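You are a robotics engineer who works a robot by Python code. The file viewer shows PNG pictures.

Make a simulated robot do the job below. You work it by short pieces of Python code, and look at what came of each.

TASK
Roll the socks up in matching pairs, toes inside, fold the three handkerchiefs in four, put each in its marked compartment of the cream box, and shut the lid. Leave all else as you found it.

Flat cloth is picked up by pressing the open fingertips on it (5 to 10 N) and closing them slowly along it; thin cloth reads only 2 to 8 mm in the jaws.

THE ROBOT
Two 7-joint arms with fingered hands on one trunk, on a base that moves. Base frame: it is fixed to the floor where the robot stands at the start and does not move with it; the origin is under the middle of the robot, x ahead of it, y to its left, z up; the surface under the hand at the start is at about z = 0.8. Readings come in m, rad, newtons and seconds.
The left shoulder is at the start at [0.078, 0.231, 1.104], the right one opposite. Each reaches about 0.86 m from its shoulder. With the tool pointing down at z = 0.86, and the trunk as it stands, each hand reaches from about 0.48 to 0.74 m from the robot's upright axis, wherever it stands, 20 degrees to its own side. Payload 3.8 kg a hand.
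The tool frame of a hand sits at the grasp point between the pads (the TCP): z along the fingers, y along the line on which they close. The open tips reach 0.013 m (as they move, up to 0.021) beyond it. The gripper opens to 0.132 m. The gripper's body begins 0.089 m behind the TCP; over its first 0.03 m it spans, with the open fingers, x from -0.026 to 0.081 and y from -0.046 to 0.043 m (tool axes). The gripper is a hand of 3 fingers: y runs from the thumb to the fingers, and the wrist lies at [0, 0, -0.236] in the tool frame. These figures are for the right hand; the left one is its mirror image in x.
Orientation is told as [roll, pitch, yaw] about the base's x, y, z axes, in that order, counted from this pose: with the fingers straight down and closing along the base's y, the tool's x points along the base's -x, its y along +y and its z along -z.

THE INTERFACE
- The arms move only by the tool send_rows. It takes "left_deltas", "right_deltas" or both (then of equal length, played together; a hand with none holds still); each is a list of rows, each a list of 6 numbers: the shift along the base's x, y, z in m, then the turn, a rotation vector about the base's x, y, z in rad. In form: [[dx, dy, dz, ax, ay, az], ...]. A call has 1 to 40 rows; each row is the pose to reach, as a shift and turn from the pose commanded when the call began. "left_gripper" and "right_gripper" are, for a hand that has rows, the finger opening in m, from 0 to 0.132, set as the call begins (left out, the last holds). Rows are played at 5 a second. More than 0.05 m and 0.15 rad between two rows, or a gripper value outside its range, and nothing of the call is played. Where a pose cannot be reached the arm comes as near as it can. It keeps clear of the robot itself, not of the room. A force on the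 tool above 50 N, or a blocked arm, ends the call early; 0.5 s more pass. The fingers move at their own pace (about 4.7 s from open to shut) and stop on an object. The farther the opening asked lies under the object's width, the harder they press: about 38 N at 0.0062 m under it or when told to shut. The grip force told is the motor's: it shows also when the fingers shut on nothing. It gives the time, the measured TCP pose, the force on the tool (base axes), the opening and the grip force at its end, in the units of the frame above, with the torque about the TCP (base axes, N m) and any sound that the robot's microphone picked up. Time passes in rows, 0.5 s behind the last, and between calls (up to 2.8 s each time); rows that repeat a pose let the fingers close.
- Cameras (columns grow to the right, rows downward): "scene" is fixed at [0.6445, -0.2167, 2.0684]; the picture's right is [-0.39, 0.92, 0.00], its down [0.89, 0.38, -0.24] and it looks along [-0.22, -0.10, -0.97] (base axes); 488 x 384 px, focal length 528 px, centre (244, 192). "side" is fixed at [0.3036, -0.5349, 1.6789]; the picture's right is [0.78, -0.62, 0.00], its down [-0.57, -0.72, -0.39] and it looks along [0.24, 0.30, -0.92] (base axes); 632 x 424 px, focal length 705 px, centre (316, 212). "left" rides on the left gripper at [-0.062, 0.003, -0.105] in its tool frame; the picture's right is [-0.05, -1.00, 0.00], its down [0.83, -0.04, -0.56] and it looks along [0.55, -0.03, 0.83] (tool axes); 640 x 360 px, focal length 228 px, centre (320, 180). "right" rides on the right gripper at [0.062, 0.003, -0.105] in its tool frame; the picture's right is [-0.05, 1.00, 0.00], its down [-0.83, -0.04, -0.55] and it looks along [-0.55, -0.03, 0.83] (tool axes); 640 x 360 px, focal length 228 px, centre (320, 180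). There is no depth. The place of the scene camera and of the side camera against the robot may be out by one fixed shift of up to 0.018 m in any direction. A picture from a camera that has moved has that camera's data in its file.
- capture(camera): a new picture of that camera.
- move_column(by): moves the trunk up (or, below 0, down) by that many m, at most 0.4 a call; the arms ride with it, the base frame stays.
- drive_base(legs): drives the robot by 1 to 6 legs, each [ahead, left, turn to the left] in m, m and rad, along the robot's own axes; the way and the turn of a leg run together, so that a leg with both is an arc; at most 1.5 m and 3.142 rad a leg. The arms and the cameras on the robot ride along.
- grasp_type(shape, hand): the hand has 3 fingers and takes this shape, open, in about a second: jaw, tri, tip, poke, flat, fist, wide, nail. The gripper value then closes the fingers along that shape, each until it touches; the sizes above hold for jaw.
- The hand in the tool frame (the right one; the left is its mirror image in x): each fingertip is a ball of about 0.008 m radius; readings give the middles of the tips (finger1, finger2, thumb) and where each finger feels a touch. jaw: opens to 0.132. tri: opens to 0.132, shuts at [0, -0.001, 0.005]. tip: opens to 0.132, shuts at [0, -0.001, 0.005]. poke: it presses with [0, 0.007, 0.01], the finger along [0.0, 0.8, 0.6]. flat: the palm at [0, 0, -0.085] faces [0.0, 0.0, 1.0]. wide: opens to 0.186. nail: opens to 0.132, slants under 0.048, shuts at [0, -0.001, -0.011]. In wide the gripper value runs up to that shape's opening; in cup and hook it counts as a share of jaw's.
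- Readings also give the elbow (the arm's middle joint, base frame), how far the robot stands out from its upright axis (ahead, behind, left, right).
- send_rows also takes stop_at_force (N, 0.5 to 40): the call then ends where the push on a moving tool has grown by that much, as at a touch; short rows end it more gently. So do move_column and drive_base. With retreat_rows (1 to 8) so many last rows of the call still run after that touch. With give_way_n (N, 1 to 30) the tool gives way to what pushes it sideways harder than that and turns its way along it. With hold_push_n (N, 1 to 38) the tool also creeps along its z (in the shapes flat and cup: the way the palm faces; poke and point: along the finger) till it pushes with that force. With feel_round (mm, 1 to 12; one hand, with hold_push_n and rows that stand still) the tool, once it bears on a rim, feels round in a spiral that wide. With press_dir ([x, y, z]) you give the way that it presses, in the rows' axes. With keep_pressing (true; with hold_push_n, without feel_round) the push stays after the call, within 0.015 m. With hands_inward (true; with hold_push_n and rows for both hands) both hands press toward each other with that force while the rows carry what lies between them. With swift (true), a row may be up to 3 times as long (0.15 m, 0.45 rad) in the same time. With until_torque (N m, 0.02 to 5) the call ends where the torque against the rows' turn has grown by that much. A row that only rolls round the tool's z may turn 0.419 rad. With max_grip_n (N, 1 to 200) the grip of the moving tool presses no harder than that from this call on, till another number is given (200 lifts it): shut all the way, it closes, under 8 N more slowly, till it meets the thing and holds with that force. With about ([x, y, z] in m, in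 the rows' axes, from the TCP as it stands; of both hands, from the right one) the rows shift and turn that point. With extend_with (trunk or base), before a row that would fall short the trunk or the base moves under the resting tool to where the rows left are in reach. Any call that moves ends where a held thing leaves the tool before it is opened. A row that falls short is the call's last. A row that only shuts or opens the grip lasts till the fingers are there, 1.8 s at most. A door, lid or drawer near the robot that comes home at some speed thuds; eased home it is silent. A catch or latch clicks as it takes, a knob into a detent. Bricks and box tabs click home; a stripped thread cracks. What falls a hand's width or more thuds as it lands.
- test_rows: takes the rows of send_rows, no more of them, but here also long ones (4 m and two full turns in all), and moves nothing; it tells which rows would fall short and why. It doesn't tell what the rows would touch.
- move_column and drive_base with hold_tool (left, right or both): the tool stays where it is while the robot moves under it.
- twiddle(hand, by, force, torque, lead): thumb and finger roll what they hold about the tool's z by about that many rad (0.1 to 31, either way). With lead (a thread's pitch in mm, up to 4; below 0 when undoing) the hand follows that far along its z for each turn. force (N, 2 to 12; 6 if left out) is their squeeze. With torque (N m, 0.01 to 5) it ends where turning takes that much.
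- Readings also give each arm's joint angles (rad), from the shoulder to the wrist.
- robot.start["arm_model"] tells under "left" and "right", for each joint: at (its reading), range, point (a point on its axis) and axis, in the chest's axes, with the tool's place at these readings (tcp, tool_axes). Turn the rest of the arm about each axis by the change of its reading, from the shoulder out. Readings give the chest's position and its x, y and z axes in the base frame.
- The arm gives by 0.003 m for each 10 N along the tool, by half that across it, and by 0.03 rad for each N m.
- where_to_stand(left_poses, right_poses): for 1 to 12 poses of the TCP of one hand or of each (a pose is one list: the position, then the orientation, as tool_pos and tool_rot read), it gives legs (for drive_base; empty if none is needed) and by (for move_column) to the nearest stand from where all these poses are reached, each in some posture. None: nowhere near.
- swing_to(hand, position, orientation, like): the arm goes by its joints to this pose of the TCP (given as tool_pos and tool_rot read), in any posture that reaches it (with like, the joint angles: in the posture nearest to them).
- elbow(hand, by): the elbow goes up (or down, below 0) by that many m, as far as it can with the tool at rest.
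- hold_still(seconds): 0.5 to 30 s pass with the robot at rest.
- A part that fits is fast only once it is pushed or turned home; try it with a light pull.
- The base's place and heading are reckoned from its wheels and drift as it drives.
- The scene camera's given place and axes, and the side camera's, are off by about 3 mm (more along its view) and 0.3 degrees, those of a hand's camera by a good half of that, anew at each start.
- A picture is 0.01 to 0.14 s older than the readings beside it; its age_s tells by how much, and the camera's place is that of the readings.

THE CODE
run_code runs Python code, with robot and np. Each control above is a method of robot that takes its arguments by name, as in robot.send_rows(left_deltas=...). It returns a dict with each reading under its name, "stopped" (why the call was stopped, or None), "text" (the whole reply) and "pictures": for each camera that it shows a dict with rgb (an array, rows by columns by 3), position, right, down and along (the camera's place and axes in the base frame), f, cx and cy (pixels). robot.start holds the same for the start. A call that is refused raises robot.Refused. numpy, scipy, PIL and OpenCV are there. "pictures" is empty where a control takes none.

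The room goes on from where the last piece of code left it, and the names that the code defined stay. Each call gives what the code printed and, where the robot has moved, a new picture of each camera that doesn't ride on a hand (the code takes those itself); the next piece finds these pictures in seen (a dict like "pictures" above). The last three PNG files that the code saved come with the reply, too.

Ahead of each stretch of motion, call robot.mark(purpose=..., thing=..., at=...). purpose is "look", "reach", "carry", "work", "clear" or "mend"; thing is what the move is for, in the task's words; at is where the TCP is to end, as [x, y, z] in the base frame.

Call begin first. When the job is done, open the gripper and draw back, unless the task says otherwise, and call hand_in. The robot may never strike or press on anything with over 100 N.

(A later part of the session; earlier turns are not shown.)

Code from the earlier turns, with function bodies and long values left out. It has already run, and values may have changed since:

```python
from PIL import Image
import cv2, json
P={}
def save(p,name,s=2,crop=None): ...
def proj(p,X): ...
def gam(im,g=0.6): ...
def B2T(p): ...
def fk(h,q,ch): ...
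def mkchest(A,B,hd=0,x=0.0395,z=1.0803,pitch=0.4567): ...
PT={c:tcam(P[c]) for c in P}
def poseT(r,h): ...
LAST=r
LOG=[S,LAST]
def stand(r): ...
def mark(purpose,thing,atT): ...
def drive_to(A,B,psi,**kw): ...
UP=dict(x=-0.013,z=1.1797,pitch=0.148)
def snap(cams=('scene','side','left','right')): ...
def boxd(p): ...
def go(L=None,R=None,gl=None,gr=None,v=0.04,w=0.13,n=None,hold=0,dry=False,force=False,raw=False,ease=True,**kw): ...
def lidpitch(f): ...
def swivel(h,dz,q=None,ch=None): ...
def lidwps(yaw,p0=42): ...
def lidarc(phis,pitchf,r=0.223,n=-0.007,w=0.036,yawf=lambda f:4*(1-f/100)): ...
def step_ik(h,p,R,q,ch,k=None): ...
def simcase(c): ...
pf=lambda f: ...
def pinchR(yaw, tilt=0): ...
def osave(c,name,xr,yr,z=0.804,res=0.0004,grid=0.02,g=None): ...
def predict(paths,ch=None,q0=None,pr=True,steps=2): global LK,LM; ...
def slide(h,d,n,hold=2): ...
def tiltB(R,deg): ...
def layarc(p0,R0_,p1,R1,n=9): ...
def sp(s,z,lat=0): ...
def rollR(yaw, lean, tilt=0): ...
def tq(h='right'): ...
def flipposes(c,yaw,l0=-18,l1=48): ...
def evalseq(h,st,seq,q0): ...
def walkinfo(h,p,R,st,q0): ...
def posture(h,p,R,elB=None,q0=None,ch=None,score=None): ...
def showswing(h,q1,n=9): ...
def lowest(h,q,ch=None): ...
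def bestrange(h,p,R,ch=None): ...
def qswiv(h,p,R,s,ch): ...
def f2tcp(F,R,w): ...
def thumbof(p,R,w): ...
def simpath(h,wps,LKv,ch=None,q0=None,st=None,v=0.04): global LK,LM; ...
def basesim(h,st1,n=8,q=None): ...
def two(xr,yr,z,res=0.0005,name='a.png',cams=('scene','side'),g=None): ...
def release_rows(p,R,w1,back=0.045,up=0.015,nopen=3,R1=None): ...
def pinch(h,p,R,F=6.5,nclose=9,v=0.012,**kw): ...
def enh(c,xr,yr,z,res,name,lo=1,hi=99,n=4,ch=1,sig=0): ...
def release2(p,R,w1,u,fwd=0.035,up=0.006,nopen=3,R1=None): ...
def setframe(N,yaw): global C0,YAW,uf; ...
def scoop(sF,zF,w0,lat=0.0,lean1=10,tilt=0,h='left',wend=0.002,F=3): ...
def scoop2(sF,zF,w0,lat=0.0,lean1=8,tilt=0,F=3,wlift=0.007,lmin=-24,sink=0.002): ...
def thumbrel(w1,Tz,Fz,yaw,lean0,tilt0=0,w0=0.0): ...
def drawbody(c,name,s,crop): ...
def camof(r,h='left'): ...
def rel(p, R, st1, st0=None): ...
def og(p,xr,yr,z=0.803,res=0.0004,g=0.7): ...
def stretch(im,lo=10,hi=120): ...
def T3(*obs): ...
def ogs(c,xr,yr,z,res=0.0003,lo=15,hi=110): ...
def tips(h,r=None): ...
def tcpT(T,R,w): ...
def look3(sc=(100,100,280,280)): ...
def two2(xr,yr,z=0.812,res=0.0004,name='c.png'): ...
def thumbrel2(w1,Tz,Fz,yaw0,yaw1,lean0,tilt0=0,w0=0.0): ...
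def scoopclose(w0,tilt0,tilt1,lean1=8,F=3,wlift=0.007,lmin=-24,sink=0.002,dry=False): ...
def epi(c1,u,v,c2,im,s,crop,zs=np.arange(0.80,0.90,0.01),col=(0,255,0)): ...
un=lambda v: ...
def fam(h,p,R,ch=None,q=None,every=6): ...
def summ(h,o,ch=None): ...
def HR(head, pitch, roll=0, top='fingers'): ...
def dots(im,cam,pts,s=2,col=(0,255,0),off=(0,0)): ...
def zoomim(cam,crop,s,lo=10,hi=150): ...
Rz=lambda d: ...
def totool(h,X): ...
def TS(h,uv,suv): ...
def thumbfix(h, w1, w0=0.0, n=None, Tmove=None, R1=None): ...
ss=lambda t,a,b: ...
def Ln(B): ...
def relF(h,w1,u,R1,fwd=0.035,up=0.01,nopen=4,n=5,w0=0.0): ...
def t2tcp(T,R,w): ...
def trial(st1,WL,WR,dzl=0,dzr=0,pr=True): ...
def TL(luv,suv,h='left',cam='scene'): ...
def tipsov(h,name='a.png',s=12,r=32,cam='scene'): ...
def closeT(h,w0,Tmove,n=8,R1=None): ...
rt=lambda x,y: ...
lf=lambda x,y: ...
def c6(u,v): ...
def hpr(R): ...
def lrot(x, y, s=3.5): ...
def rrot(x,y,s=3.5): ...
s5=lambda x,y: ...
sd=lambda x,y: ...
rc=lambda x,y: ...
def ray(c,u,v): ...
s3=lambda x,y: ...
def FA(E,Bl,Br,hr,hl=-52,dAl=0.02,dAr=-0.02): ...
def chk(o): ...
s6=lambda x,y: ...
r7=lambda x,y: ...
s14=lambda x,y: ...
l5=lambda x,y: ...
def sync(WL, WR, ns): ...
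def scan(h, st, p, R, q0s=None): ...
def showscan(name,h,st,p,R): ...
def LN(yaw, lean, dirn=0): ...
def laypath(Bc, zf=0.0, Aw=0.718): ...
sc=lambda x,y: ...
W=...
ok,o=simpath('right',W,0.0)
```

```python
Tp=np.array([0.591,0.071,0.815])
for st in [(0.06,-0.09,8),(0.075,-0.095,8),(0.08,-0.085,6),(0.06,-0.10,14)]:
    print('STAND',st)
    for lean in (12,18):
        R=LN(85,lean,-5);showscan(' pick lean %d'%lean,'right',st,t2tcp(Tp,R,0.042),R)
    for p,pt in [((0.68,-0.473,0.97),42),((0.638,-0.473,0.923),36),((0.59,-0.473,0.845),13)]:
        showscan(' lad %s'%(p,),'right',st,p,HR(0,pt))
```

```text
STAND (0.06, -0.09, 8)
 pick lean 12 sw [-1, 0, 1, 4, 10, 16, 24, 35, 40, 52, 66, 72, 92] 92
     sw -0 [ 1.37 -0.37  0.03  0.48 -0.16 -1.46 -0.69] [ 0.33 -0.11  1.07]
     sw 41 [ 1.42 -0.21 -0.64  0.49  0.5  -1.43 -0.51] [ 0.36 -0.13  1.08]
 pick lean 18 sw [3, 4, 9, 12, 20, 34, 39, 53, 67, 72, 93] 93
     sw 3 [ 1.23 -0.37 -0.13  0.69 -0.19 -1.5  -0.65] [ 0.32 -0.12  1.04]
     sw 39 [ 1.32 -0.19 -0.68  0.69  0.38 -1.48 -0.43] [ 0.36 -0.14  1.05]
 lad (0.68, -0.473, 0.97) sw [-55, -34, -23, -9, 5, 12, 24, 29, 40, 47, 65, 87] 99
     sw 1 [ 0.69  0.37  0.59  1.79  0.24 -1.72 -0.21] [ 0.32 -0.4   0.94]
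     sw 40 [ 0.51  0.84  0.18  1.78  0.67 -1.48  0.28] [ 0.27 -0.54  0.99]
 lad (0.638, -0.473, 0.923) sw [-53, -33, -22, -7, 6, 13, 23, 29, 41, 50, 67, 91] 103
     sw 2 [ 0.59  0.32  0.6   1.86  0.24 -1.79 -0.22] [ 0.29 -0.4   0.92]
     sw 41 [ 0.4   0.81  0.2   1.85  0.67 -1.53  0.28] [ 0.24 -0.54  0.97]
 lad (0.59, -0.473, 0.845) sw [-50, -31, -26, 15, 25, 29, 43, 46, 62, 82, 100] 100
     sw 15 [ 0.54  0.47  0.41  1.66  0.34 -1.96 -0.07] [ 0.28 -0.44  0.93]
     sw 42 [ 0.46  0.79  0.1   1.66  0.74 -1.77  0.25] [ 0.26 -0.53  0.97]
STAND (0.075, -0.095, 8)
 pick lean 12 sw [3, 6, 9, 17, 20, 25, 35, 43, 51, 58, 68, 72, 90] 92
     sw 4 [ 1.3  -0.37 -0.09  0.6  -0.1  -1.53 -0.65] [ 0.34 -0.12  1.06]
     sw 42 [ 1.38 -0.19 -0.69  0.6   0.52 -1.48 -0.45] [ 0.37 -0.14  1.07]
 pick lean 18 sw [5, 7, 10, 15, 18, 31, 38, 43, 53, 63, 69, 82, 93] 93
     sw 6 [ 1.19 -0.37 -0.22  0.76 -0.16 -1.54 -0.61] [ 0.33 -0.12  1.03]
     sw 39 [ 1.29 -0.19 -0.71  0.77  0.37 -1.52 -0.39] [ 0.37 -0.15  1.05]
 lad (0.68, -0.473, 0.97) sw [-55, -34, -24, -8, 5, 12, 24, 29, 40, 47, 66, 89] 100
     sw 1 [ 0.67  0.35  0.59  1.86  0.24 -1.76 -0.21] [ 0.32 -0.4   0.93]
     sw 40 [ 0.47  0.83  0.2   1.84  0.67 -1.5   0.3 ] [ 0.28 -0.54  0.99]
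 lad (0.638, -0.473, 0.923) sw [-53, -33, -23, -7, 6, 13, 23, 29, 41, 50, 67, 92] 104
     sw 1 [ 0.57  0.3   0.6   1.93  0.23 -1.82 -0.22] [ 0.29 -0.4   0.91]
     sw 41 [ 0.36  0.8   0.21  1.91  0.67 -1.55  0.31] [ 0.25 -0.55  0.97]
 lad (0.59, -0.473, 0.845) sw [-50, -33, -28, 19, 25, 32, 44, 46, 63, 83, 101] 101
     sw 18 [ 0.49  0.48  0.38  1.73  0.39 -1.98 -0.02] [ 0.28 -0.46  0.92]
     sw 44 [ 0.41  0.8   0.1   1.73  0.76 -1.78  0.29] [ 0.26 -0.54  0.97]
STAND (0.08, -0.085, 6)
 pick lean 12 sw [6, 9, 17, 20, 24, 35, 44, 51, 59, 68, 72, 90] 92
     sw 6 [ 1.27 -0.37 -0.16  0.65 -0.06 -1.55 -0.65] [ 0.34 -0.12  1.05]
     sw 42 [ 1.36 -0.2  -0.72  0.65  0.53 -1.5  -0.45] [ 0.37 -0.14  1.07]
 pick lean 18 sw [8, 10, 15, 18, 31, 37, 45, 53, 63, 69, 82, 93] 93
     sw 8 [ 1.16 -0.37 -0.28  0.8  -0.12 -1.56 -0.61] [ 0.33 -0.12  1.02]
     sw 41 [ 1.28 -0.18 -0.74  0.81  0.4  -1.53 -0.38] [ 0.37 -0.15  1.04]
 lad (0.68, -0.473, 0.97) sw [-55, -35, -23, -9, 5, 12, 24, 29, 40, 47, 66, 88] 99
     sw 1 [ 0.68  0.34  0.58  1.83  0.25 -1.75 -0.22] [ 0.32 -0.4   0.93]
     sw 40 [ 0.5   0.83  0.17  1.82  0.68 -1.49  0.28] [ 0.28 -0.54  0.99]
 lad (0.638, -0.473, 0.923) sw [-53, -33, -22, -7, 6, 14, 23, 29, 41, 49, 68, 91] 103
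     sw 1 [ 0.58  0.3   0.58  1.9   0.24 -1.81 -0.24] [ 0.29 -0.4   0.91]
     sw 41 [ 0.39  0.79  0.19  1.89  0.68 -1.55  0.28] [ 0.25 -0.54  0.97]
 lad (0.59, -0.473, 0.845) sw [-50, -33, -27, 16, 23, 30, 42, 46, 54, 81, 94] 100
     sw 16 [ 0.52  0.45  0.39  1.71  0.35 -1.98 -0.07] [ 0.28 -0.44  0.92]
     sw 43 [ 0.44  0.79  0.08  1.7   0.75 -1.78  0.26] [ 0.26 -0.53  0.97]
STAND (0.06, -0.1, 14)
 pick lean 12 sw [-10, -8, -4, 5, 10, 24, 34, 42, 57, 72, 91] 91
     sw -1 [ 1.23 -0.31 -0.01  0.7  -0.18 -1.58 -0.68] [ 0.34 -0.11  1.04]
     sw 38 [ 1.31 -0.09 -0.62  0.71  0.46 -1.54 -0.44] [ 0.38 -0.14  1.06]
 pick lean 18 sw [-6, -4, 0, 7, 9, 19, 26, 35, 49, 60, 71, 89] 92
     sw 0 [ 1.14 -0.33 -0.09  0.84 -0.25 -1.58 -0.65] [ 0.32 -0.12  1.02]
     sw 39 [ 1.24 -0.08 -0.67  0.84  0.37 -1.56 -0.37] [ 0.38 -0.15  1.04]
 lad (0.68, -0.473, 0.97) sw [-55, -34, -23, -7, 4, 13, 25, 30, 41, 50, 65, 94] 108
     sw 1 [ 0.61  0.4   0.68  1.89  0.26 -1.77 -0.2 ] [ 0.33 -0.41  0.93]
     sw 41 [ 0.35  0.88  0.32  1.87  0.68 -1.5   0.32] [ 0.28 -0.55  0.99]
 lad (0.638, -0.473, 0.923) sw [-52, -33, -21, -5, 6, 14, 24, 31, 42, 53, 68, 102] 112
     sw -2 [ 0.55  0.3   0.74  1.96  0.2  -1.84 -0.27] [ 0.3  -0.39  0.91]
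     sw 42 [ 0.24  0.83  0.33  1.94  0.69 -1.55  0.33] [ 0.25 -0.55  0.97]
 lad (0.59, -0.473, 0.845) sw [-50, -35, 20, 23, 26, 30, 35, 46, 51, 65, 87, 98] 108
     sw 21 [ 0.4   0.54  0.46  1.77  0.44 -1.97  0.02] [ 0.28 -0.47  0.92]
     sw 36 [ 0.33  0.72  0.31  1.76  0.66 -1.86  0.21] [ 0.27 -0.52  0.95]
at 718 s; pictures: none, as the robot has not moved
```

```python
S1=stand(LAST);S2=(0.07,-0.085,S1[2]);dS=np.array([S2[0]-S1[0],S2[1]-S1[1],0])
Rp=LN(85,16,-5);Kp=t2tcp(Tp,Rp,0.042);print(Kp)
Hv=Kp+[-0.012,0,0.065]
W1=[(np.array([0.631,-0.2105,0.865]),LN(3,9,3)),(np.array([0.618,-0.20,0.93]),LN(8,13,6)),(np.array([0.545,-0.07,0.94]),LN(52,16,5)),(Hv-dS,Rp)]
def chain(steps,q=None):
    q=np.array(LAST['right_joint angles']) if q is None else q
    for nm,st,W,dz in steps:
        ch=mkchest(*st,**UP)
        if dz: q=swivel('right',dz,q,ch)
        p,R=fk('right',q,ch)[:2]
        for LKv in (1.0,0.0):
            ok,o=simpath('right',W,LKv,ch,{'right':q},(p,R))
            print(nm,'LK',LKv,'sw0 %.0f'%lowest('right',q,ch),ok,summ('right',o,ch),chk(o))
        q=o[-1][0]
    return q
Bh=-0.473
LAD=[(np.array([0.638,Bh,0.998]),HR(0,35)),(np.array([0.68,Bh,0.968]),HR(0,42)),(np.array([0.675,Bh,0.948]),HR(0,41)),(np.array([0.638,Bh,0.922]),HR(0,36)),(np.array([0.61,Bh,0.89]),HR(0,26)),(np.array([0.597,Bh,0.866]),HR(0,19)),(np.array([0.59,Bh,0.846]),HR(0,13))]
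Wl=[(Kp+[0,-0.02,0.05],Rp),(Kp+[0,-0.055,0.11],LN(85,22,0)),(Kp+[0,-0.07,0.17],LN(80,30,5))]
Wc=[(np.array([0.56,-0.15,1.04]),LN(45,38,10)),(np.array([0.60,-0.38,1.04]),LN(10,38,2)),(np.array([0.62,Bh,1.03]),HR(0,36))]
for dz in (0,-0.06,-0.10):
    print('--- dz',dz)
    chain([('out',S1,W1,0),('down',S2,[(Kp,Rp)],0),('lift',S2,Wl,0),('carry',S1,Wc,dz),('lad',S1,LAD,0)])
```

```text
[0.59251632 0.10098193 0.81884505]
--- dz 0
out LK 1.0 sw0 64 True err 0.0002 elB -0.389..-0.198 sw 75 q2min -0.00 q4 0.71..1.26 q6 -1.61..-1.43 q7 -0.19..0.59 qend [ 1.57 -0.   -1.16  0.9   1.01 -1.5  -0.19] wallR 0.146 row 3/15 sph 5
out LK 0.0 sw0 64 True err 0.0002 elB -0.389..-0.198 sw 75 q2min -0.00 q4 0.71..1.26 q6 -1.61..-1.43 q7 -0.19..0.59 qend [ 1.57 -0.   -1.16  0.9   1.01 -1.5  -0.19] wallR 0.146 row 3/15 sph 5
down LK 1.0 sw0 75 True err 0.0001 elB -0.167..-0.150 sw 75 q2min -0.10 q4 0.68..0.86 q6 -1.47..-1.35 q7 -0.28..-0.21 qend [ 1.5  -0.1  -1.2   0.68  0.97 -1.35 -0.28] wallR 0.303 row 0/3 sph 6
down LK 0.0 sw0 75 True err 0.0001 elB -0.167..-0.150 sw 75 q2min -0.10 q4 0.68..0.86 q6 -1.47..-1.35 q7 -0.28..-0.21 qend [ 1.5  -0.1  -1.2   0.68  0.97 -1.35 -0.28] wallR 0.303 row 0/3 sph 6
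lift LK 1.0 sw0 75 True err 0.0001 elB -0.274..-0.164 sw 78 q2min -0.04 q4 0.78..1.53 q6 -1.65..-1.40 q7 -0.25..0.10 qend [ 1.56  0.35 -1.11  1.53  0.9  -1.65  0.1 ] wallR 0.249 row 5/6 sph 6
lift LK 0.0 sw0 75 True err 0.0001 elB -0.274..-0.164 sw 78 q2min -0.04 q4 0.78..1.53 q6 -1.65..-1.40 q7 -0.25..0.10 qend [ 1.56  0.35 -1.11  1.53  0.9  -1.65  0.1 ] wallR 0.249 row 5/6 sph 6
carry LK 1.0 sw0 78 False err 0.0001 elB -0.595..-0.316 sw 71 q2min 0.39 q4 1.56..1.83 q6 -1.65..-1.33 q7 0.14..0.61 qend [ 0.97  1.22 -0.48  1.56  1.07 -1.33  0.53] wallR -0.060 row 14/15 sph 5
carry LK 0.0 sw0 78 False err 0.0001 elB -0.595..-0.316 sw 71 q2min 0.39 q4 1.56..1.83 q6 -1.65..-1.33 q7 0.14..0.61 qend [ 0.97  1.22 -0.48  1.56  1.07 -1.33  0.53] wallR -0.060 row 14/15 sph 5
lad LK 1.0 sw0 71 False err 0.0001 elB -0.590..-0.550 sw 72 q2min 0.99 q4 1.19..1.52 q6 -1.38..-1.08 q7 0.36..0.52 qend [ 0.95  0.99 -0.65  1.19  1.12 -1.38  0.36] wallR -0.055 row 0/9 sph 5
lad LK 0.0 sw0 71 False err 0.0001 elB -0.590..-0.550 sw 72 q2min 0.99 q4 1.19..1.52 q6 -1.38..-1.08 q7 0.36..0.52 qend [ 0.95  0.99 -0.65  1.19  1.12 -1.38  0.36] wallR -0.055 row 0/9 sph 5
--- dz -0.06
out LK 1.0 sw0 64 True err 0.0002 elB -0.389..-0.198 sw 75 q2min -0.00 q4 0.71..1.26 q6 -1.61..-1.43 q7 -0.19..0.59 qend [ 1.57 -0.   -1.16  0.9   1.01 -1.5  -0.19] wallR 0.146 row 3/15 sph 5
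out LK 0.0 sw0 64 True err 0.0002 elB -0.389..-0.198 sw 75 q2min -0.00 q4 0.71..1.26 q6 -1.61..-1.43 q7 -0.19..0.59 qend [ 1.57 -0.   -1.16  0.9   1.01 -1.5  -0.19] wallR 0.146 row 3/15 sph 5
down LK 1.0 sw0 75 True err 0.0001 elB -0.167..-0.150 sw 75 q2min -0.10 q4 0.68..0.86 q6 -1.47..-1.35 q7 -0.28..-0.21 qend [ 1.5  -0.1  -1.2   0.68  0.97 -1.35 -0.28] wallR 0.303 row 0/3 sph 6
down LK 0.0 sw0 75 True err 0.0001 elB -0.167..-0.150 sw 75 q2min -0.10 q4 0.68..0.86 q6 -1.47..-1.35 q7 -0.28..-0.21 qend [ 1.5  -0.1  -1.2   0.68  0.97 -1.35 -0.28] wallR 0.303 row 0/3 sph 6
lift LK 1.0 sw0 75 True err 0.0001 elB -0.274..-0.164 sw 78 q2min -0.04 q4 0.78..1.53 q6 -1.65..-1.40 q7 -0.25..0.10 qend [ 1.56  0.35 -1.11  1.53  0.9  -1.65  0.1 ] wallR 0.249 row 5/6 sph 6
lift LK 0.0 sw0 75 True err 0.0001 elB -0.274..-0.164 sw 78 q2min -0.04 q4 0.78..1.53 q6 -1.65..-1.40 q7 -0.25..0.10 qend [ 1.56  0.35 -1.11  1.53  0.9  -1.65  0.1 ] wallR 0.249 row 5/6 sph 6
carry LK 1.0 sw0 59 False err 0.0001 elB -0.562..-0.299 sw 50 q2min 0.27 q4 1.55..1.82 q6 -1.81..-1.54 q7 -0.03..0.44 qend [ 0.87  0.98 -0.13  1.55  0.84 -1.54  0.38] wallR -0.027 row 14/15 sph 5
carry LK 0.0 sw0 59 False err 0.0001 elB -0.540..-0.296 sw 40 q2min 0.26 q4 1.55..1.82 q6 -1.82..-1.63 q7 -0.05..0.35 qend [ 0.86  0.87 -0.    1.55  0.72 -1.63  0.29] wallR -0.005 row 14/15 sph 5
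lad LK 1.0 sw0 40 False err 0.0002 elB -0.536..-0.508 sw 43 q2min 0.74 q4 1.18..1.51 q6 -1.61..-1.32 q7 0.18..0.28 qend [ 0.83  0.74 -0.15  1.18  0.72 -1.61  0.18] wallR -0.001 row 0/9 sph 5
lad LK 0.0 sw0 40 False err 0.0002 elB -0.536..-0.508 sw 43 q2min 0.74 q4 1.18..1.51 q6 -1.61..-1.32 q7 0.18..0.28 qend [ 0.83  0.74 -0.15  1.18  0.72 -1.61  0.18] wallR -0.001 row 0/9 sph 5
--- dz -0.1
out LK 1.0 sw0 64 True err 0.0002 elB -0.389..-0.198 sw 75 q2min -0.00 q4 0.71..1.26 q6 -1.61..-1.43 q7 -0.19..0.59 qend [ 1.57 -0.   -1.16  0.9   1.01 -1.5  -0.19] wallR 0.146 row 3/15 sph 5
out LK 0.0 sw0 64 True err 0.0002 elB -0.389..-0.198 sw 75 q2min -0.00 q4 0.71..1.26 q6 -1.61..-1.43 q7 -0.19..0.59 qend [ 1.57 -0.   -1.16  0.9   1.01 -1.5  -0.19] wallR 0.146 row 3/15 sph 5
down LK 1.0 sw0 75 True err 0.0001 elB -0.167..-0.150 sw 75 q2min -0.10 q4 0.68..0.86 q6 -1.47..-1.35 q7 -0.28..-0.21 qend [ 1.5  -0.1  -1.2   0.68  0.97 -1.35 -0.28] wallR 0.303 row 0/3 sph 6
down LK 0.0 sw0 75 True err 0.0001 elB -0.167..-0.150 sw 75 q2min -0.10 q4 0.68..0.86 q6 -1.47..-1.35 q7 -0.28..-0.21 qend [ 1.5  -0.1  -1.2   0.68  0.97 -1.35 -0.28] wallR 0.303 row 0/3 sph 6
lift LK 1.0 sw0 75 True err 0.0001 elB -0.274..-0.164 sw 78 q2min -0.04 q4 0.78..1.53 q6 -1.65..-1.40 q7 -0.25..0.10 qend [ 1.56  0.35 -1.11  1.53  0.9  -1.65  0.1 ] wallR 0.249 row 5/6 sph 6
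lift LK 0.0 sw0 75 True err 0.0001 elB -0.274..-0.164 sw 78 q2min -0.04 q4 0.78..1.53 q6 -1.65..-1.40 q7 -0.25..0.10 qend [ 1.56  0.35 -1.11  1.53  0.9  -1.65  0.1 ] wallR 0.249 row 5/6 sph 6
carry LK 1.0 sw0 44 False err 0.0001 elB -0.544..-0.276 sw 42 q2min 0.15 q4 1.55..1.82 q6 -1.91..-1.61 q7 -0.19..0.37 qend [ 0.86  0.89 -0.03  1.55  0.75 -1.61  0.31] wallR -0.009 row 14/15 sph 5
carry LK 0.0 sw0 44 True err 0.0001 elB -0.484..-0.271 sw 20 q2min 0.13 q4 1.55..1.81 q6 -1.92..-1.77 q7 -0.22..0.12 qend [ 0.89  0.64  0.24  1.55  0.46 -1.77  0.08] wallR 0.051 row 14/15 sph 5
lad LK 1.0 sw0 20 True err 0.0002 elB -0.482..-0.466 sw 24 q2min 0.56 q4 1.18..1.51 q6 -1.73..-1.42 q7 0.02..0.07 qend [ 0.83  0.56  0.13  1.18  0.43 -1.72  0.02] wallR 0.053 row 0/9 sph 5
lad LK 0.0 sw0 20 True err 0.0002 elB -0.481..-0.466 sw 23 q2min 0.55 q4 1.18..1.51 q6 -1.73..-1.42 q7 0.02..0.07 qend [ 0.83  0.56  0.14  1.18  0.42 -1.72  0.02] wallR 0.054 row 0/9 sph 5
at 718 s; pictures: none, as the robot has not moved
```

```python
mark('reach','purple handkerchief',Kp)
ok,o=simpath('right',W1,0.0)
r=go(R=W1,v=0.035,force=max(x[1] for x in o)<0.002)
snap(['right','side','scene'])
save(stretch(P['right']['rgb'],5,150),'a.png',2)
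save(gam(P['side']['rgb'],0.6),'b.png',4,(280,170,540,424))
save(gam(P['scene']['rgb'],0.6),'c.png',6,(110,160,260,310))
```

```text
pred right 15 rows; err 0.000 wallL 0.226 wallR 0.150 back 0.241 table 0.106 box 0.020 atlim [] el [ 0.293 -0.195  1.124] q [ 1.57 -0.01 -1.15  0.87  1.01 -1.49 -0.21]
t 721.2 stand [-0.034 -0.113  5.727] stopped: None
  L p [0.2355 0.2194 0.8852] z [ 0.99  0.12 -0.05] y [-0.12  0.99  0.01] w 0.0320 gf 0.0 F [ 0.9 -0.5  0.9] el [-0.29   0.15   0.949] q [-0.7   0.2  -0.04  2.33  0.31  0.03  1.45]
  R p [0.4768 0.0732 0.8832] z [ 0.28 -0.03 -0.96] y [ 0.09  1.   -0.01] w 0.0938 gf 0.0 F [-1.3  0.4 -0.5] el [ 0.292 -0.193  1.125] q [ 1.58 -0.02 -1.16  0.86  1.01 -1.49 -0.22]
   > right joints allow a turn about the tool's z of: [3.491, -2.793]
   > stops so far: 2
at 721 s; pictures: scene, side, a.png, b.png, c.png
```

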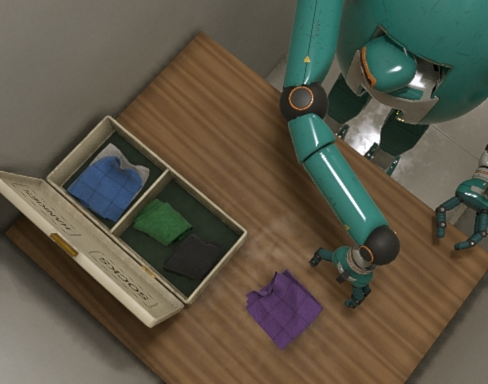

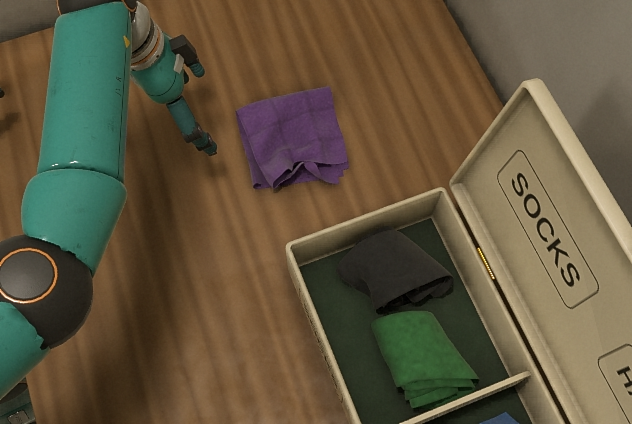

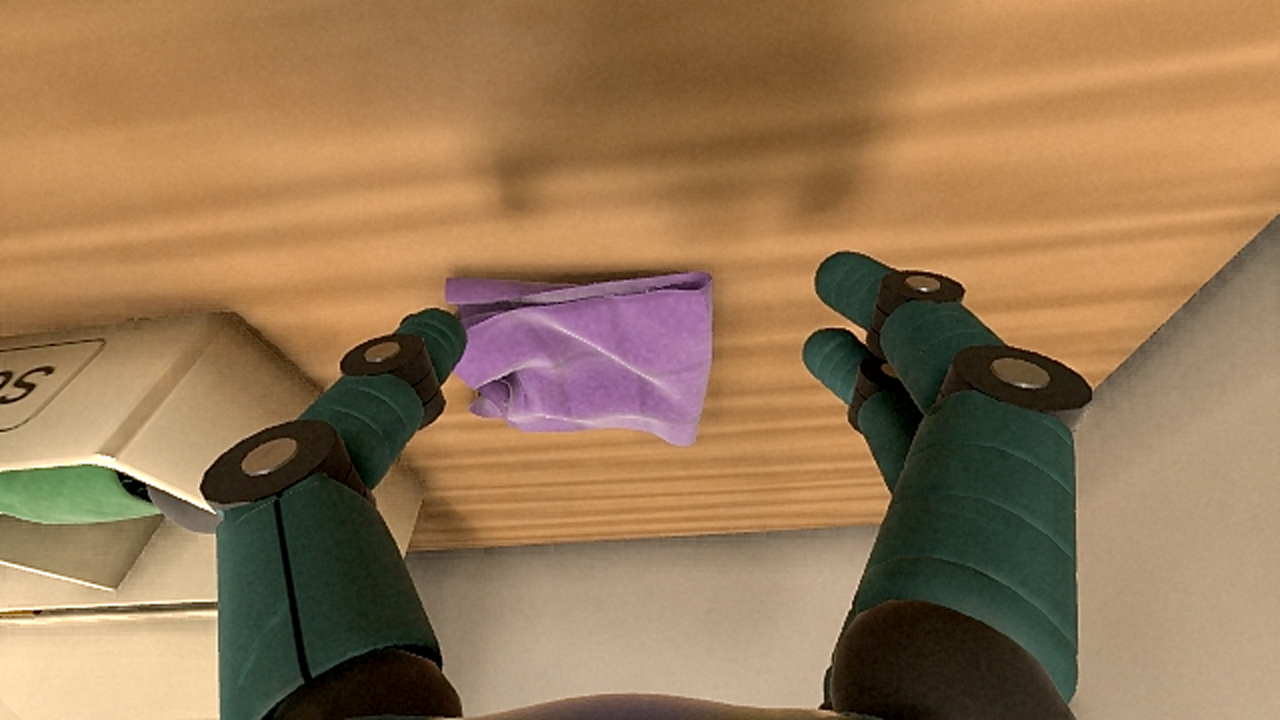

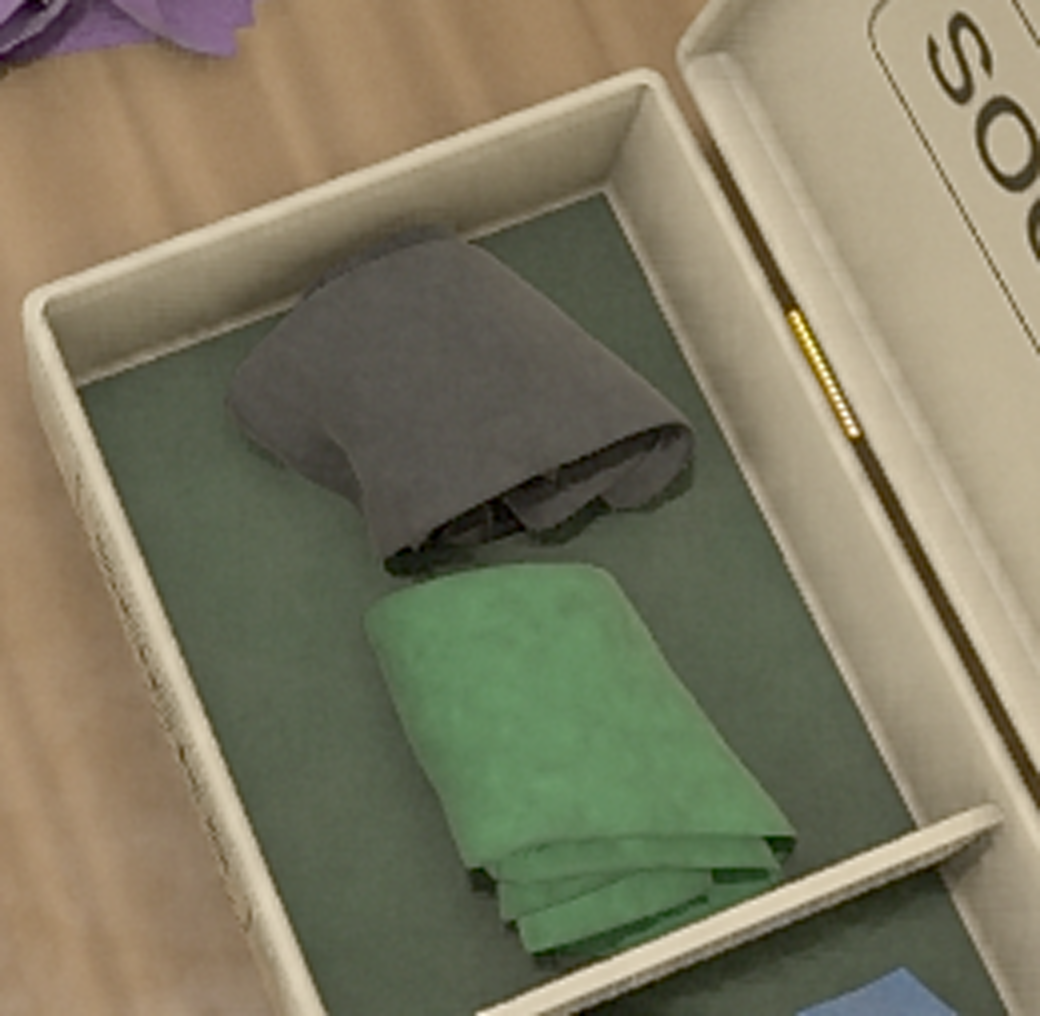

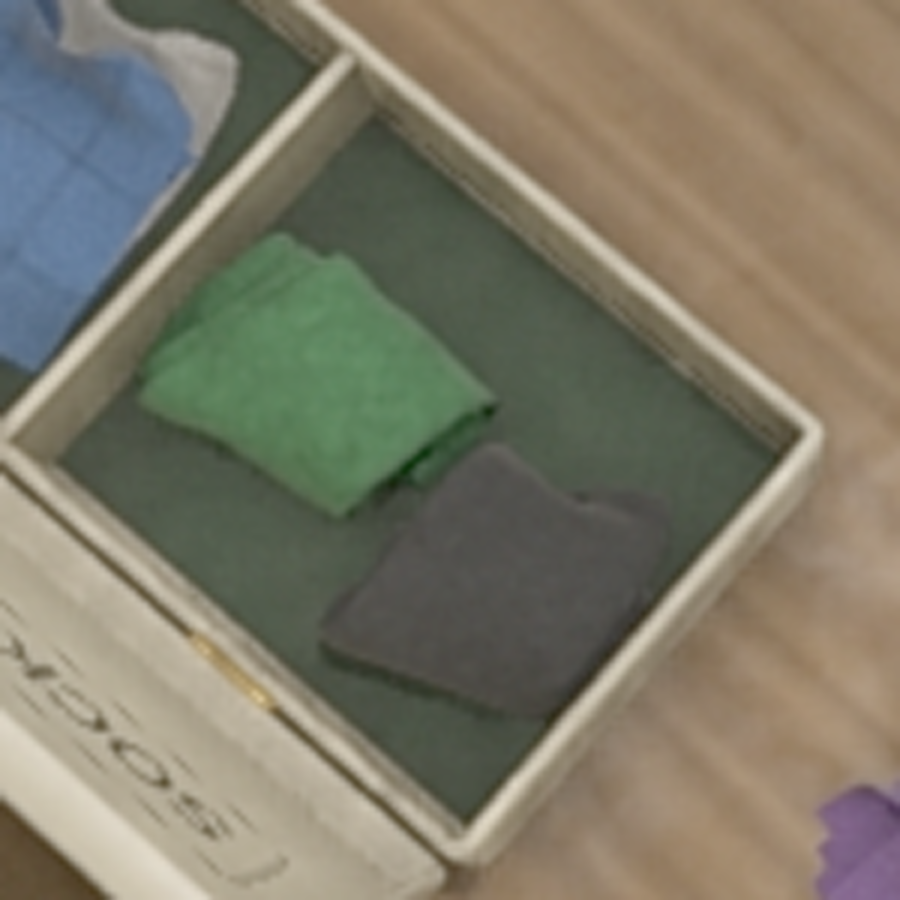

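```python
mark('reach','purple handkerchief',Kp)
r=drive_to(*S2)
snap(['right','side','scene','left'])
p,R=poseT(LAST,'right')
s=3;crop=(170,60,470,300)
im2=cv2.resize(stretch(P['right']['rgb'],5,170)[crop[1]:crop[3],crop[0]:crop[2]],None,fx=s,fy=s,interpolation=cv2.INTER_CUBIC)
for t in [[0.012,0.029,0.005],[-0.012,0.029,0.005],[0,-0.03,0.004]]:
    X=Kp+Rp@np.array(t);q=proj(PT['right'],X);d=np.linalg.norm(X-PT['right']['position'])
    cv2.circle(im2,(int((q[0]-crop[0]+0.5)*s),int((q[1]-crop[1]+0.5)*s)),int(0.008*228/d*s),(255,255,0),1)
Image.fromarray(im2).save('a.png')
Image.fromarray(ogs('right',(0.48,0.72),(-0.08,0.18),0.812,0.0004,5,170)).save('b.png')
save(stretch(P['left']['rgb'],10,200),'c.png',4,(380,0,640,200))
```

```text
t 723.0 stand [ 0.068 -0.081  5.613] stopped: None
  L p [0.3412 0.248  0.8853] z [ 0.99  0.12 -0.05] y [-0.12  0.99  0.01] w 0.0320 gf 0.0 F [ 0.8 -0.6  1.1] el [-0.184  0.179  0.949] q [-0.7   0.2  -0.04  2.33  0.31  0.03  1.45]
  R p [0.5823 0.1013 0.8838] z [ 0.28 -0.03 -0.96] y [ 0.09  1.   -0.  ] w 0.0938 gf 0.1 F [-1.4  0.3 -0.3] el [ 0.398 -0.165  1.125] q [ 1.58 -0.01 -1.16  0.86  1.01 -1.49 -0.21]
   > stops so far: 2
at 723 s; pictures: scene, side, a.png, b.png, c.png
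```

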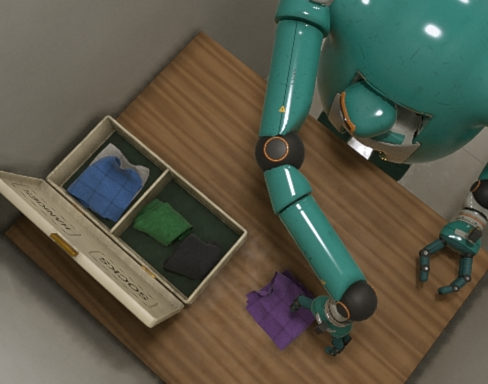

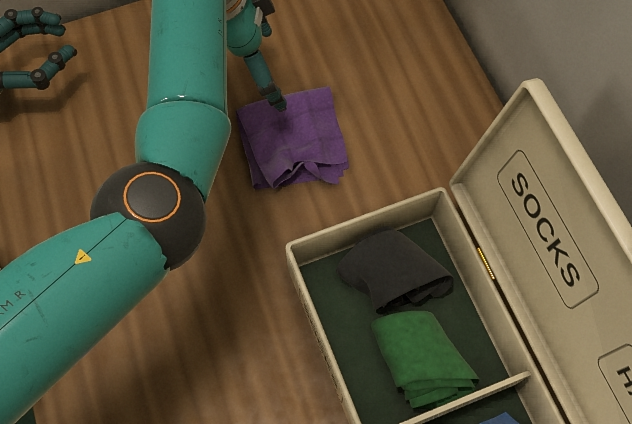

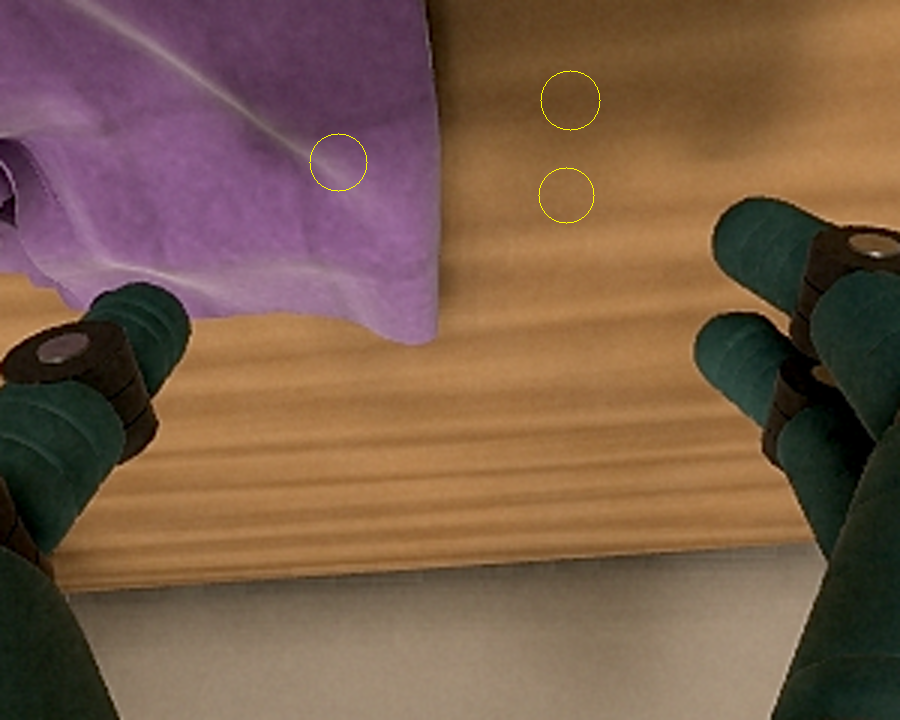

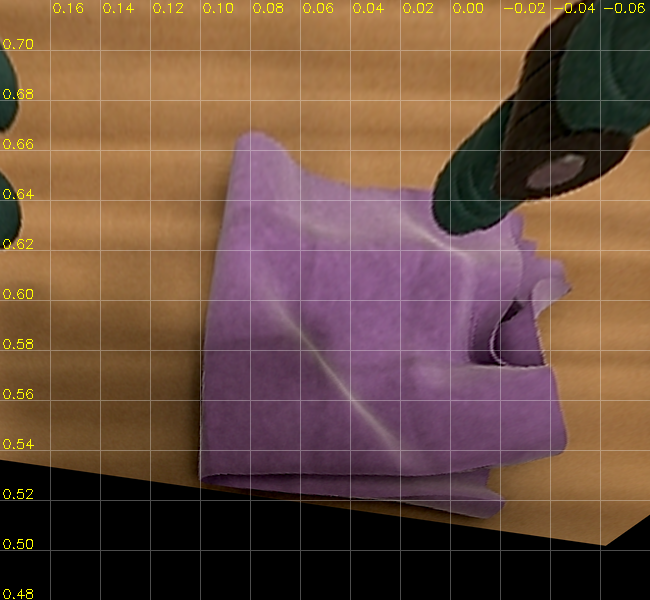

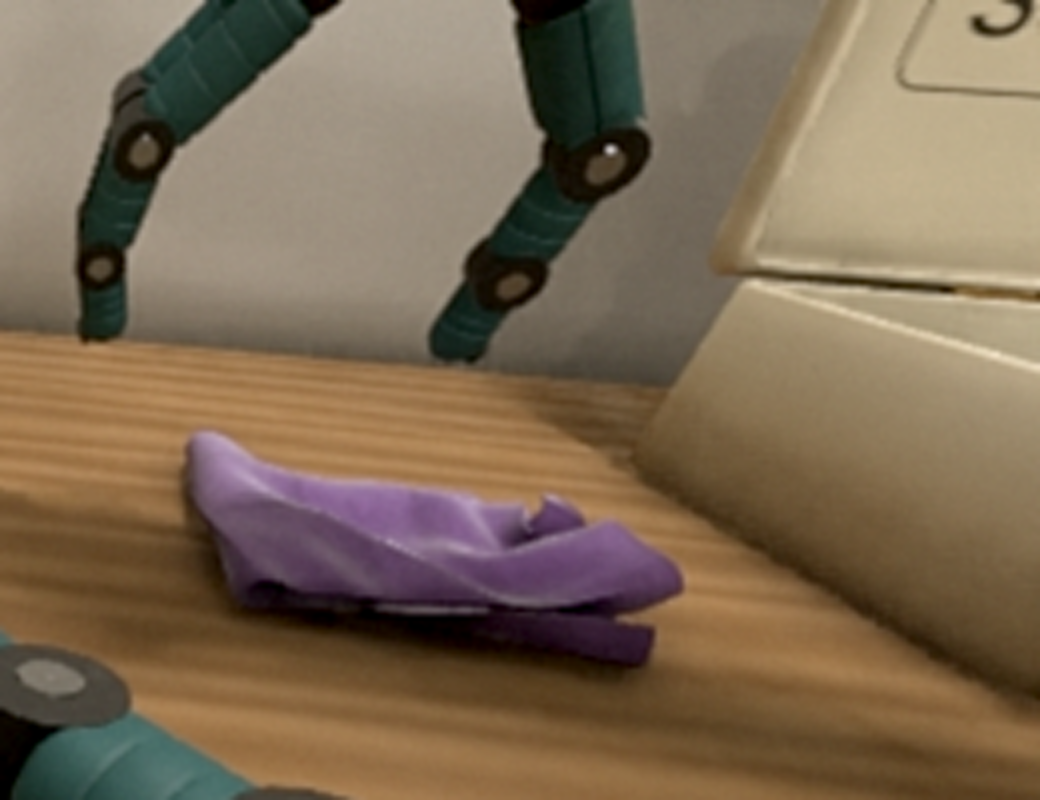

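```python
def LN2(yaw,roll,pit):
    v=roll*np.array([np.cos(np.radians(yaw-90)),np.sin(np.radians(yaw-90))])+pit*np.array([np.cos(np.radians(yaw)),np.sin(np.radians(yaw))])
    return LN(yaw,np.linalg.norm(v),np.degrees(np.arctan2(v[1],v[0])))
Tp=np.array([0.592,0.071,0.819])
for roll,pit in [(16,0),(16,-5),(16,-7),(14,-5),(18,-7),(18,-10),(20,-10)]:
    R=LN2(85,roll,pit);K=t2tcp(Tp,R,0.04)
    ok,o=simpath('right',[(K,R)],0.0)
    print(roll,pit,ok,summ('right',o),'f z',[(K+R@np.array([x,0.028,0.005]))[2].round(4) for x in (0.012,-0.012)])
for l in LOG:
    if l['right_width']<0.02 and l['right_finger_force']>10 and l['t']>520: print(l['t'],B2T(l['right_tool_pos']).round(3),l['right_width'],np.round(l['right_fingertips'],4).tolist())
```

```text
16 0 True err 0.0002 elB -0.162..-0.150 sw 75 q2min -0.09 q4 0.67..0.82 q6 -1.46..-1.35 q7 -0.29..-0.23 qend [ 1.51 -0.09 -1.2   0.67  0.98 -1.35 -0.29] f z [np.float64(0.8147), np.float64(0.8213)]
16 -5 True err 0.0001 elB -0.155..-0.101 sw 77 q2min -0.27 q4 0.32..0.78 q6 -1.46..-1.33 q7 -0.43..-0.25 qend [ 1.59 -0.27 -1.2   0.32  1.01 -1.33 -0.43] f z [np.float64(0.8098), np.float64(0.8164)]
16 -7 False err 0.0060 elB -0.152..-0.073 sw 78 q2min -0.29 q4 0.29..0.76 q6 -1.47..-1.34 q7 -0.43..-0.25 qend [ 1.6  -0.29 -1.22  0.29  1.02 -1.34 -0.43] f z [np.float64(0.8079), np.float64(0.8145)]
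14 -5 True err 0.0025 elB -0.154..-0.089 sw -101 q2min -0.32 q4 0.18..0.76 q6 -1.46..-1.30 q7 -0.51..-0.26 qend [ 1.62 -0.32 -1.18  0.18  1.07 -1.3  -0.51] f z [np.float64(0.8102), np.float64(0.816)]
18 -7 True err 0.0011 elB -0.153..-0.083 sw -89 q2min -0.34 q4 0.19..0.77 q6 -1.47..-1.30 q7 -0.46..-0.24 qend [ 1.62 -0.34 -1.22  0.19  1.01 -1.3  -0.46] f z [np.float64(0.8075), np.float64(0.8149)]
18 -10 False err 0.0325 elB -0.148..-0.074 sw 80 q2min -0.30 q4 0.29..0.74 q6 -1.47..-1.36 q7 -0.42..-0.25 qend [ 1.58 -0.27 -1.26  0.35  0.98 -1.39 -0.37] f z [np.float64(0.8046), np.float64(0.812)]
20 -10 False err 0.0357 elB -0.149..-0.074 sw 81 q2min -0.31 q4 0.32..0.76 q6 -1.47..-1.36 q7 -0.36..-0.24 qend [ 1.59 -0.31 -1.28  0.32  0.97 -1.36 -0.36] f z [np.float64(0.8043), np.float64(0.8125)]
520.8 [ 0.454 -0.175  0.955] 0.0 [[0.012, 0.0016, 0.004], [-0.0114, 0.0014, 0.0049], [-0.0004, -0.0109, 0.0045]]
523.6 [ 0.385 -0.175  0.865] 0.0 [[0.012, 0.0016, 0.004], [-0.0114, 0.0014, 0.0049], [-0.0004, -0.0109, 0.0045]]
525.5 [ 0.352 -0.175  0.828] 0.0 [[0.012, 0.0016, 0.004], [-0.0114, 0.0014, 0.0049], [-0.0004, -0.0109, 0.0045]]
543.6 [ 0.329 -0.483  0.808] 0.0 [[0.0118, -0.0022, 0.0035], [-0.0123, -0.002, 0.0042], [-0.0004, -0.0018, 0.002]]
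555.3 [ 0.329 -0.507  0.81 ] 0.0 [[0.0125, 0.0031, 0.0056], [-0.0123, 0.002, 0.0047], [-0.0004, -0.0111, 0.0039]]
560.8 [ 0.37  -0.169  1.236] 0.0 [[0.012, 0.001, 0.0051], [-0.0122, 0.0013, 0.005], [-0.0005, -0.0101, 0.0041]]
566.3 [ 0.37  -0.169  1.236] 0.0 [[0.012, 0.001, 0.0051], [-0.0122, 0.0013, 0.005], [-0.0005, -0.0101, 0.0041]]
567.9 [ 0.37  -0.169  1.236] 0.0 [[0.012, 0.001, 0.0051], [-0.0122, 0.0013, 0.005], [-0.0005, -0.0101, 0.0041]]
570.8 [ 0.37  -0.169  1.236] 0.0 [[0.012, 0.001, 0.0051], [-0.0122, 0.0013, 0.005], [-0.0005, -0.0101, 0.0041]]
575.0 [ 0.355 -0.245  1.06 ] 0.0 [[0.012, 0.001, 0.0051], [-0.0122, 0.0013, 0.005], [-0.0005, -0.0101, 0.0041]]
595.3 [ 0.362 -0.157  0.992] 0.0 [[0.0121, 0.0035, 0.0058], [-0.0122, 0.0018, 0.0066], [-0.0003, -0.0057, 0.0043]]
600.7 [ 0.355 -0.51   1.181] 0.0 [[0.0121, 0.0021, 0.0058], [-0.0122, 0.0018, 0.0066], [-0.0006, -0.0048, 0.0037]]
606.1 [ 0.221 -0.513  0.942] 0.0 [[0.0121, 0.0021, 0.0058], [-0.0122, 0.0018, 0.0066], [-0.0006, -0.0048, 0.0037]]
609.8 [ 0.344 -0.507  0.824] 0.0 [[0.0117, 0.0027, 0.0071], [-0.0117, 0.0026, 0.0062], [0.0003, -0.0042, 0.0038]]
625.3 [ 0.313 -0.386  0.811] 0.0 [[0.0122, 0.0038, 0.0062], [-0.0116, 0.0043, 0.0051], [0.0002, -0.01, 0.0048]]
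629.5 [ 0.435 -0.331  1.034] 0.0 [[0.0122, 0.003, 0.0051], [-0.0121, 0.0031, 0.0047], [0.0004, -0.0091, 0.004]]
631.2 [ 0.434 -0.331  1.035] 0.0 [[0.0122, 0.003, 0.0051], [-0.0121, 0.0031, 0.0047], [0.0004, -0.0091, 0.004]]
633.4 [ 0.645 -0.332  1.034] 0.0 [[0.0122, 0.003, 0.0051], [-0.0121, 0.0031, 0.0047], [0.0004, -0.0091, 0.004]]
637.8 [ 0.671 -0.478  0.939] 0.0 [[0.0122, 0.003, 0.0051], [-0.0121, 0.0031, 0.0047], [0.0004, -0.0091, 0.004]]
641.2 [ 0.59  -0.478  0.83 ] 0.0 [[0.0122, 0.003, 0.0051], [-0.0121, 0.0031, 0.0047], [0.0004, -0.0091, 0.004]]
651.2 [ 0.353 -0.175  0.83 ] 0.0 [[0.0114, 0.0051, 0.007], [-0.0115, 0.0053, 0.0057], [0.0002, -0.0077, 0.0045]]
656.3 [ 0.625 -0.476  1.03 ] 0.0 [[0.0114, 0.0051, 0.007], [-0.0115, 0.0053, 0.0057], [0.0002, -0.0077, 0.0045]]
662.3 [ 0.591 -0.484  0.844] 0.0 [[0.0114, 0.0051, 0.007], [-0.0115, 0.0053, 0.0057], [0.0002, -0.0077, 0.0045]]
663.2 [ 0.588 -0.484  0.834] 0.0 [[0.0114, 0.0051, 0.007], [-0.0115, 0.0053, 0.0057], [0.0002, -0.0077, 0.0045]]
at 723 s; pictures: scene, side
```

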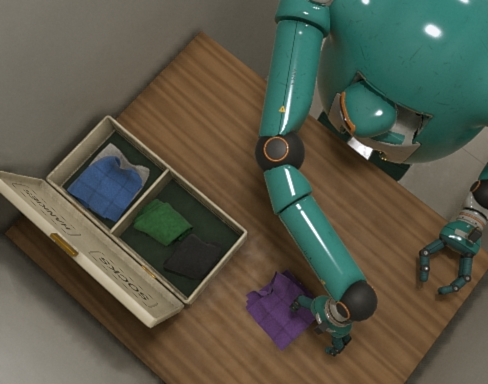

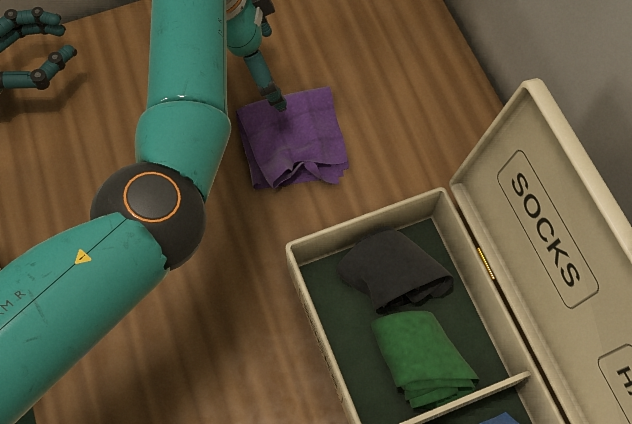

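```python
Rp=LN2(85,16,-2);Tp=np.array([0.592,0.071,0.8135]);Kp=t2tcp(Tp,Rp,0.042)
mark('reach','purple handkerchief',Kp)
r=go(R=[(Kp+[-0.002,0,0.03],Rp),(Kp,Rp)],gr=0.042,n=12,stop_at_force=4,max_grip_n=15)
print(tips('right'),tq('right'))
snap(['right','left'])
save(stretch(P['right']['rgb'],5,170),'a.png',2)
save(stretch(P['left']['rgb'],10,200),'c.png',6,(390,40,570,180))
```

```text
pred right 12 rows; err 0.000 wallL 0.190 wallR 0.305 back 0.289 table 0.073 box 0.188 atlim [] el [ 0.368 -0.13   1.102] q [ 1.53 -0.17 -1.21  0.53  0.99 -1.33 -0.34]
t 726.3 stand [ 0.068 -0.081  5.613] stopped: None
  L p [0.3417 0.2482 0.8852] z [ 0.99  0.12 -0.05] y [-0.12  0.99  0.01] w 0.0320 gf 0.0 F [ 0.9 -0.9  1.1] el [-0.184  0.179  0.949] q [-0.7   0.2  -0.04  2.33  0.31  0.03  1.45]
  R p [0.5934 0.1014 0.8162] z [ 0.27 -0.05 -0.96] y [ 0.09  1.   -0.03] w 0.0408 gf 0.1 F [-1.2  0.7  0. ] el [ 0.371 -0.133  1.1  ] q [ 1.52 -0.16 -1.19  0.56  0.97 -1.34 -0.34]
   > right_touch: [[0.016, 0.0283, 0.0154], -, -]
   > right joints allow a turn about the tool's z of: [3.491, -2.618]
   > stops so far: 2
['right_fingertips: [[0.0114, 0.0279, 0.0047], [-0.0113, 0.0285, 0.005], [0.0002, -0.0297, 0.0041]]', 'right_touch: [[0.016, 0.0283, 0.0154], -, -]'] [ 0.087 -0.194  0.002]
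at 726 s; pictures: scene, side, a.png, c.png
```

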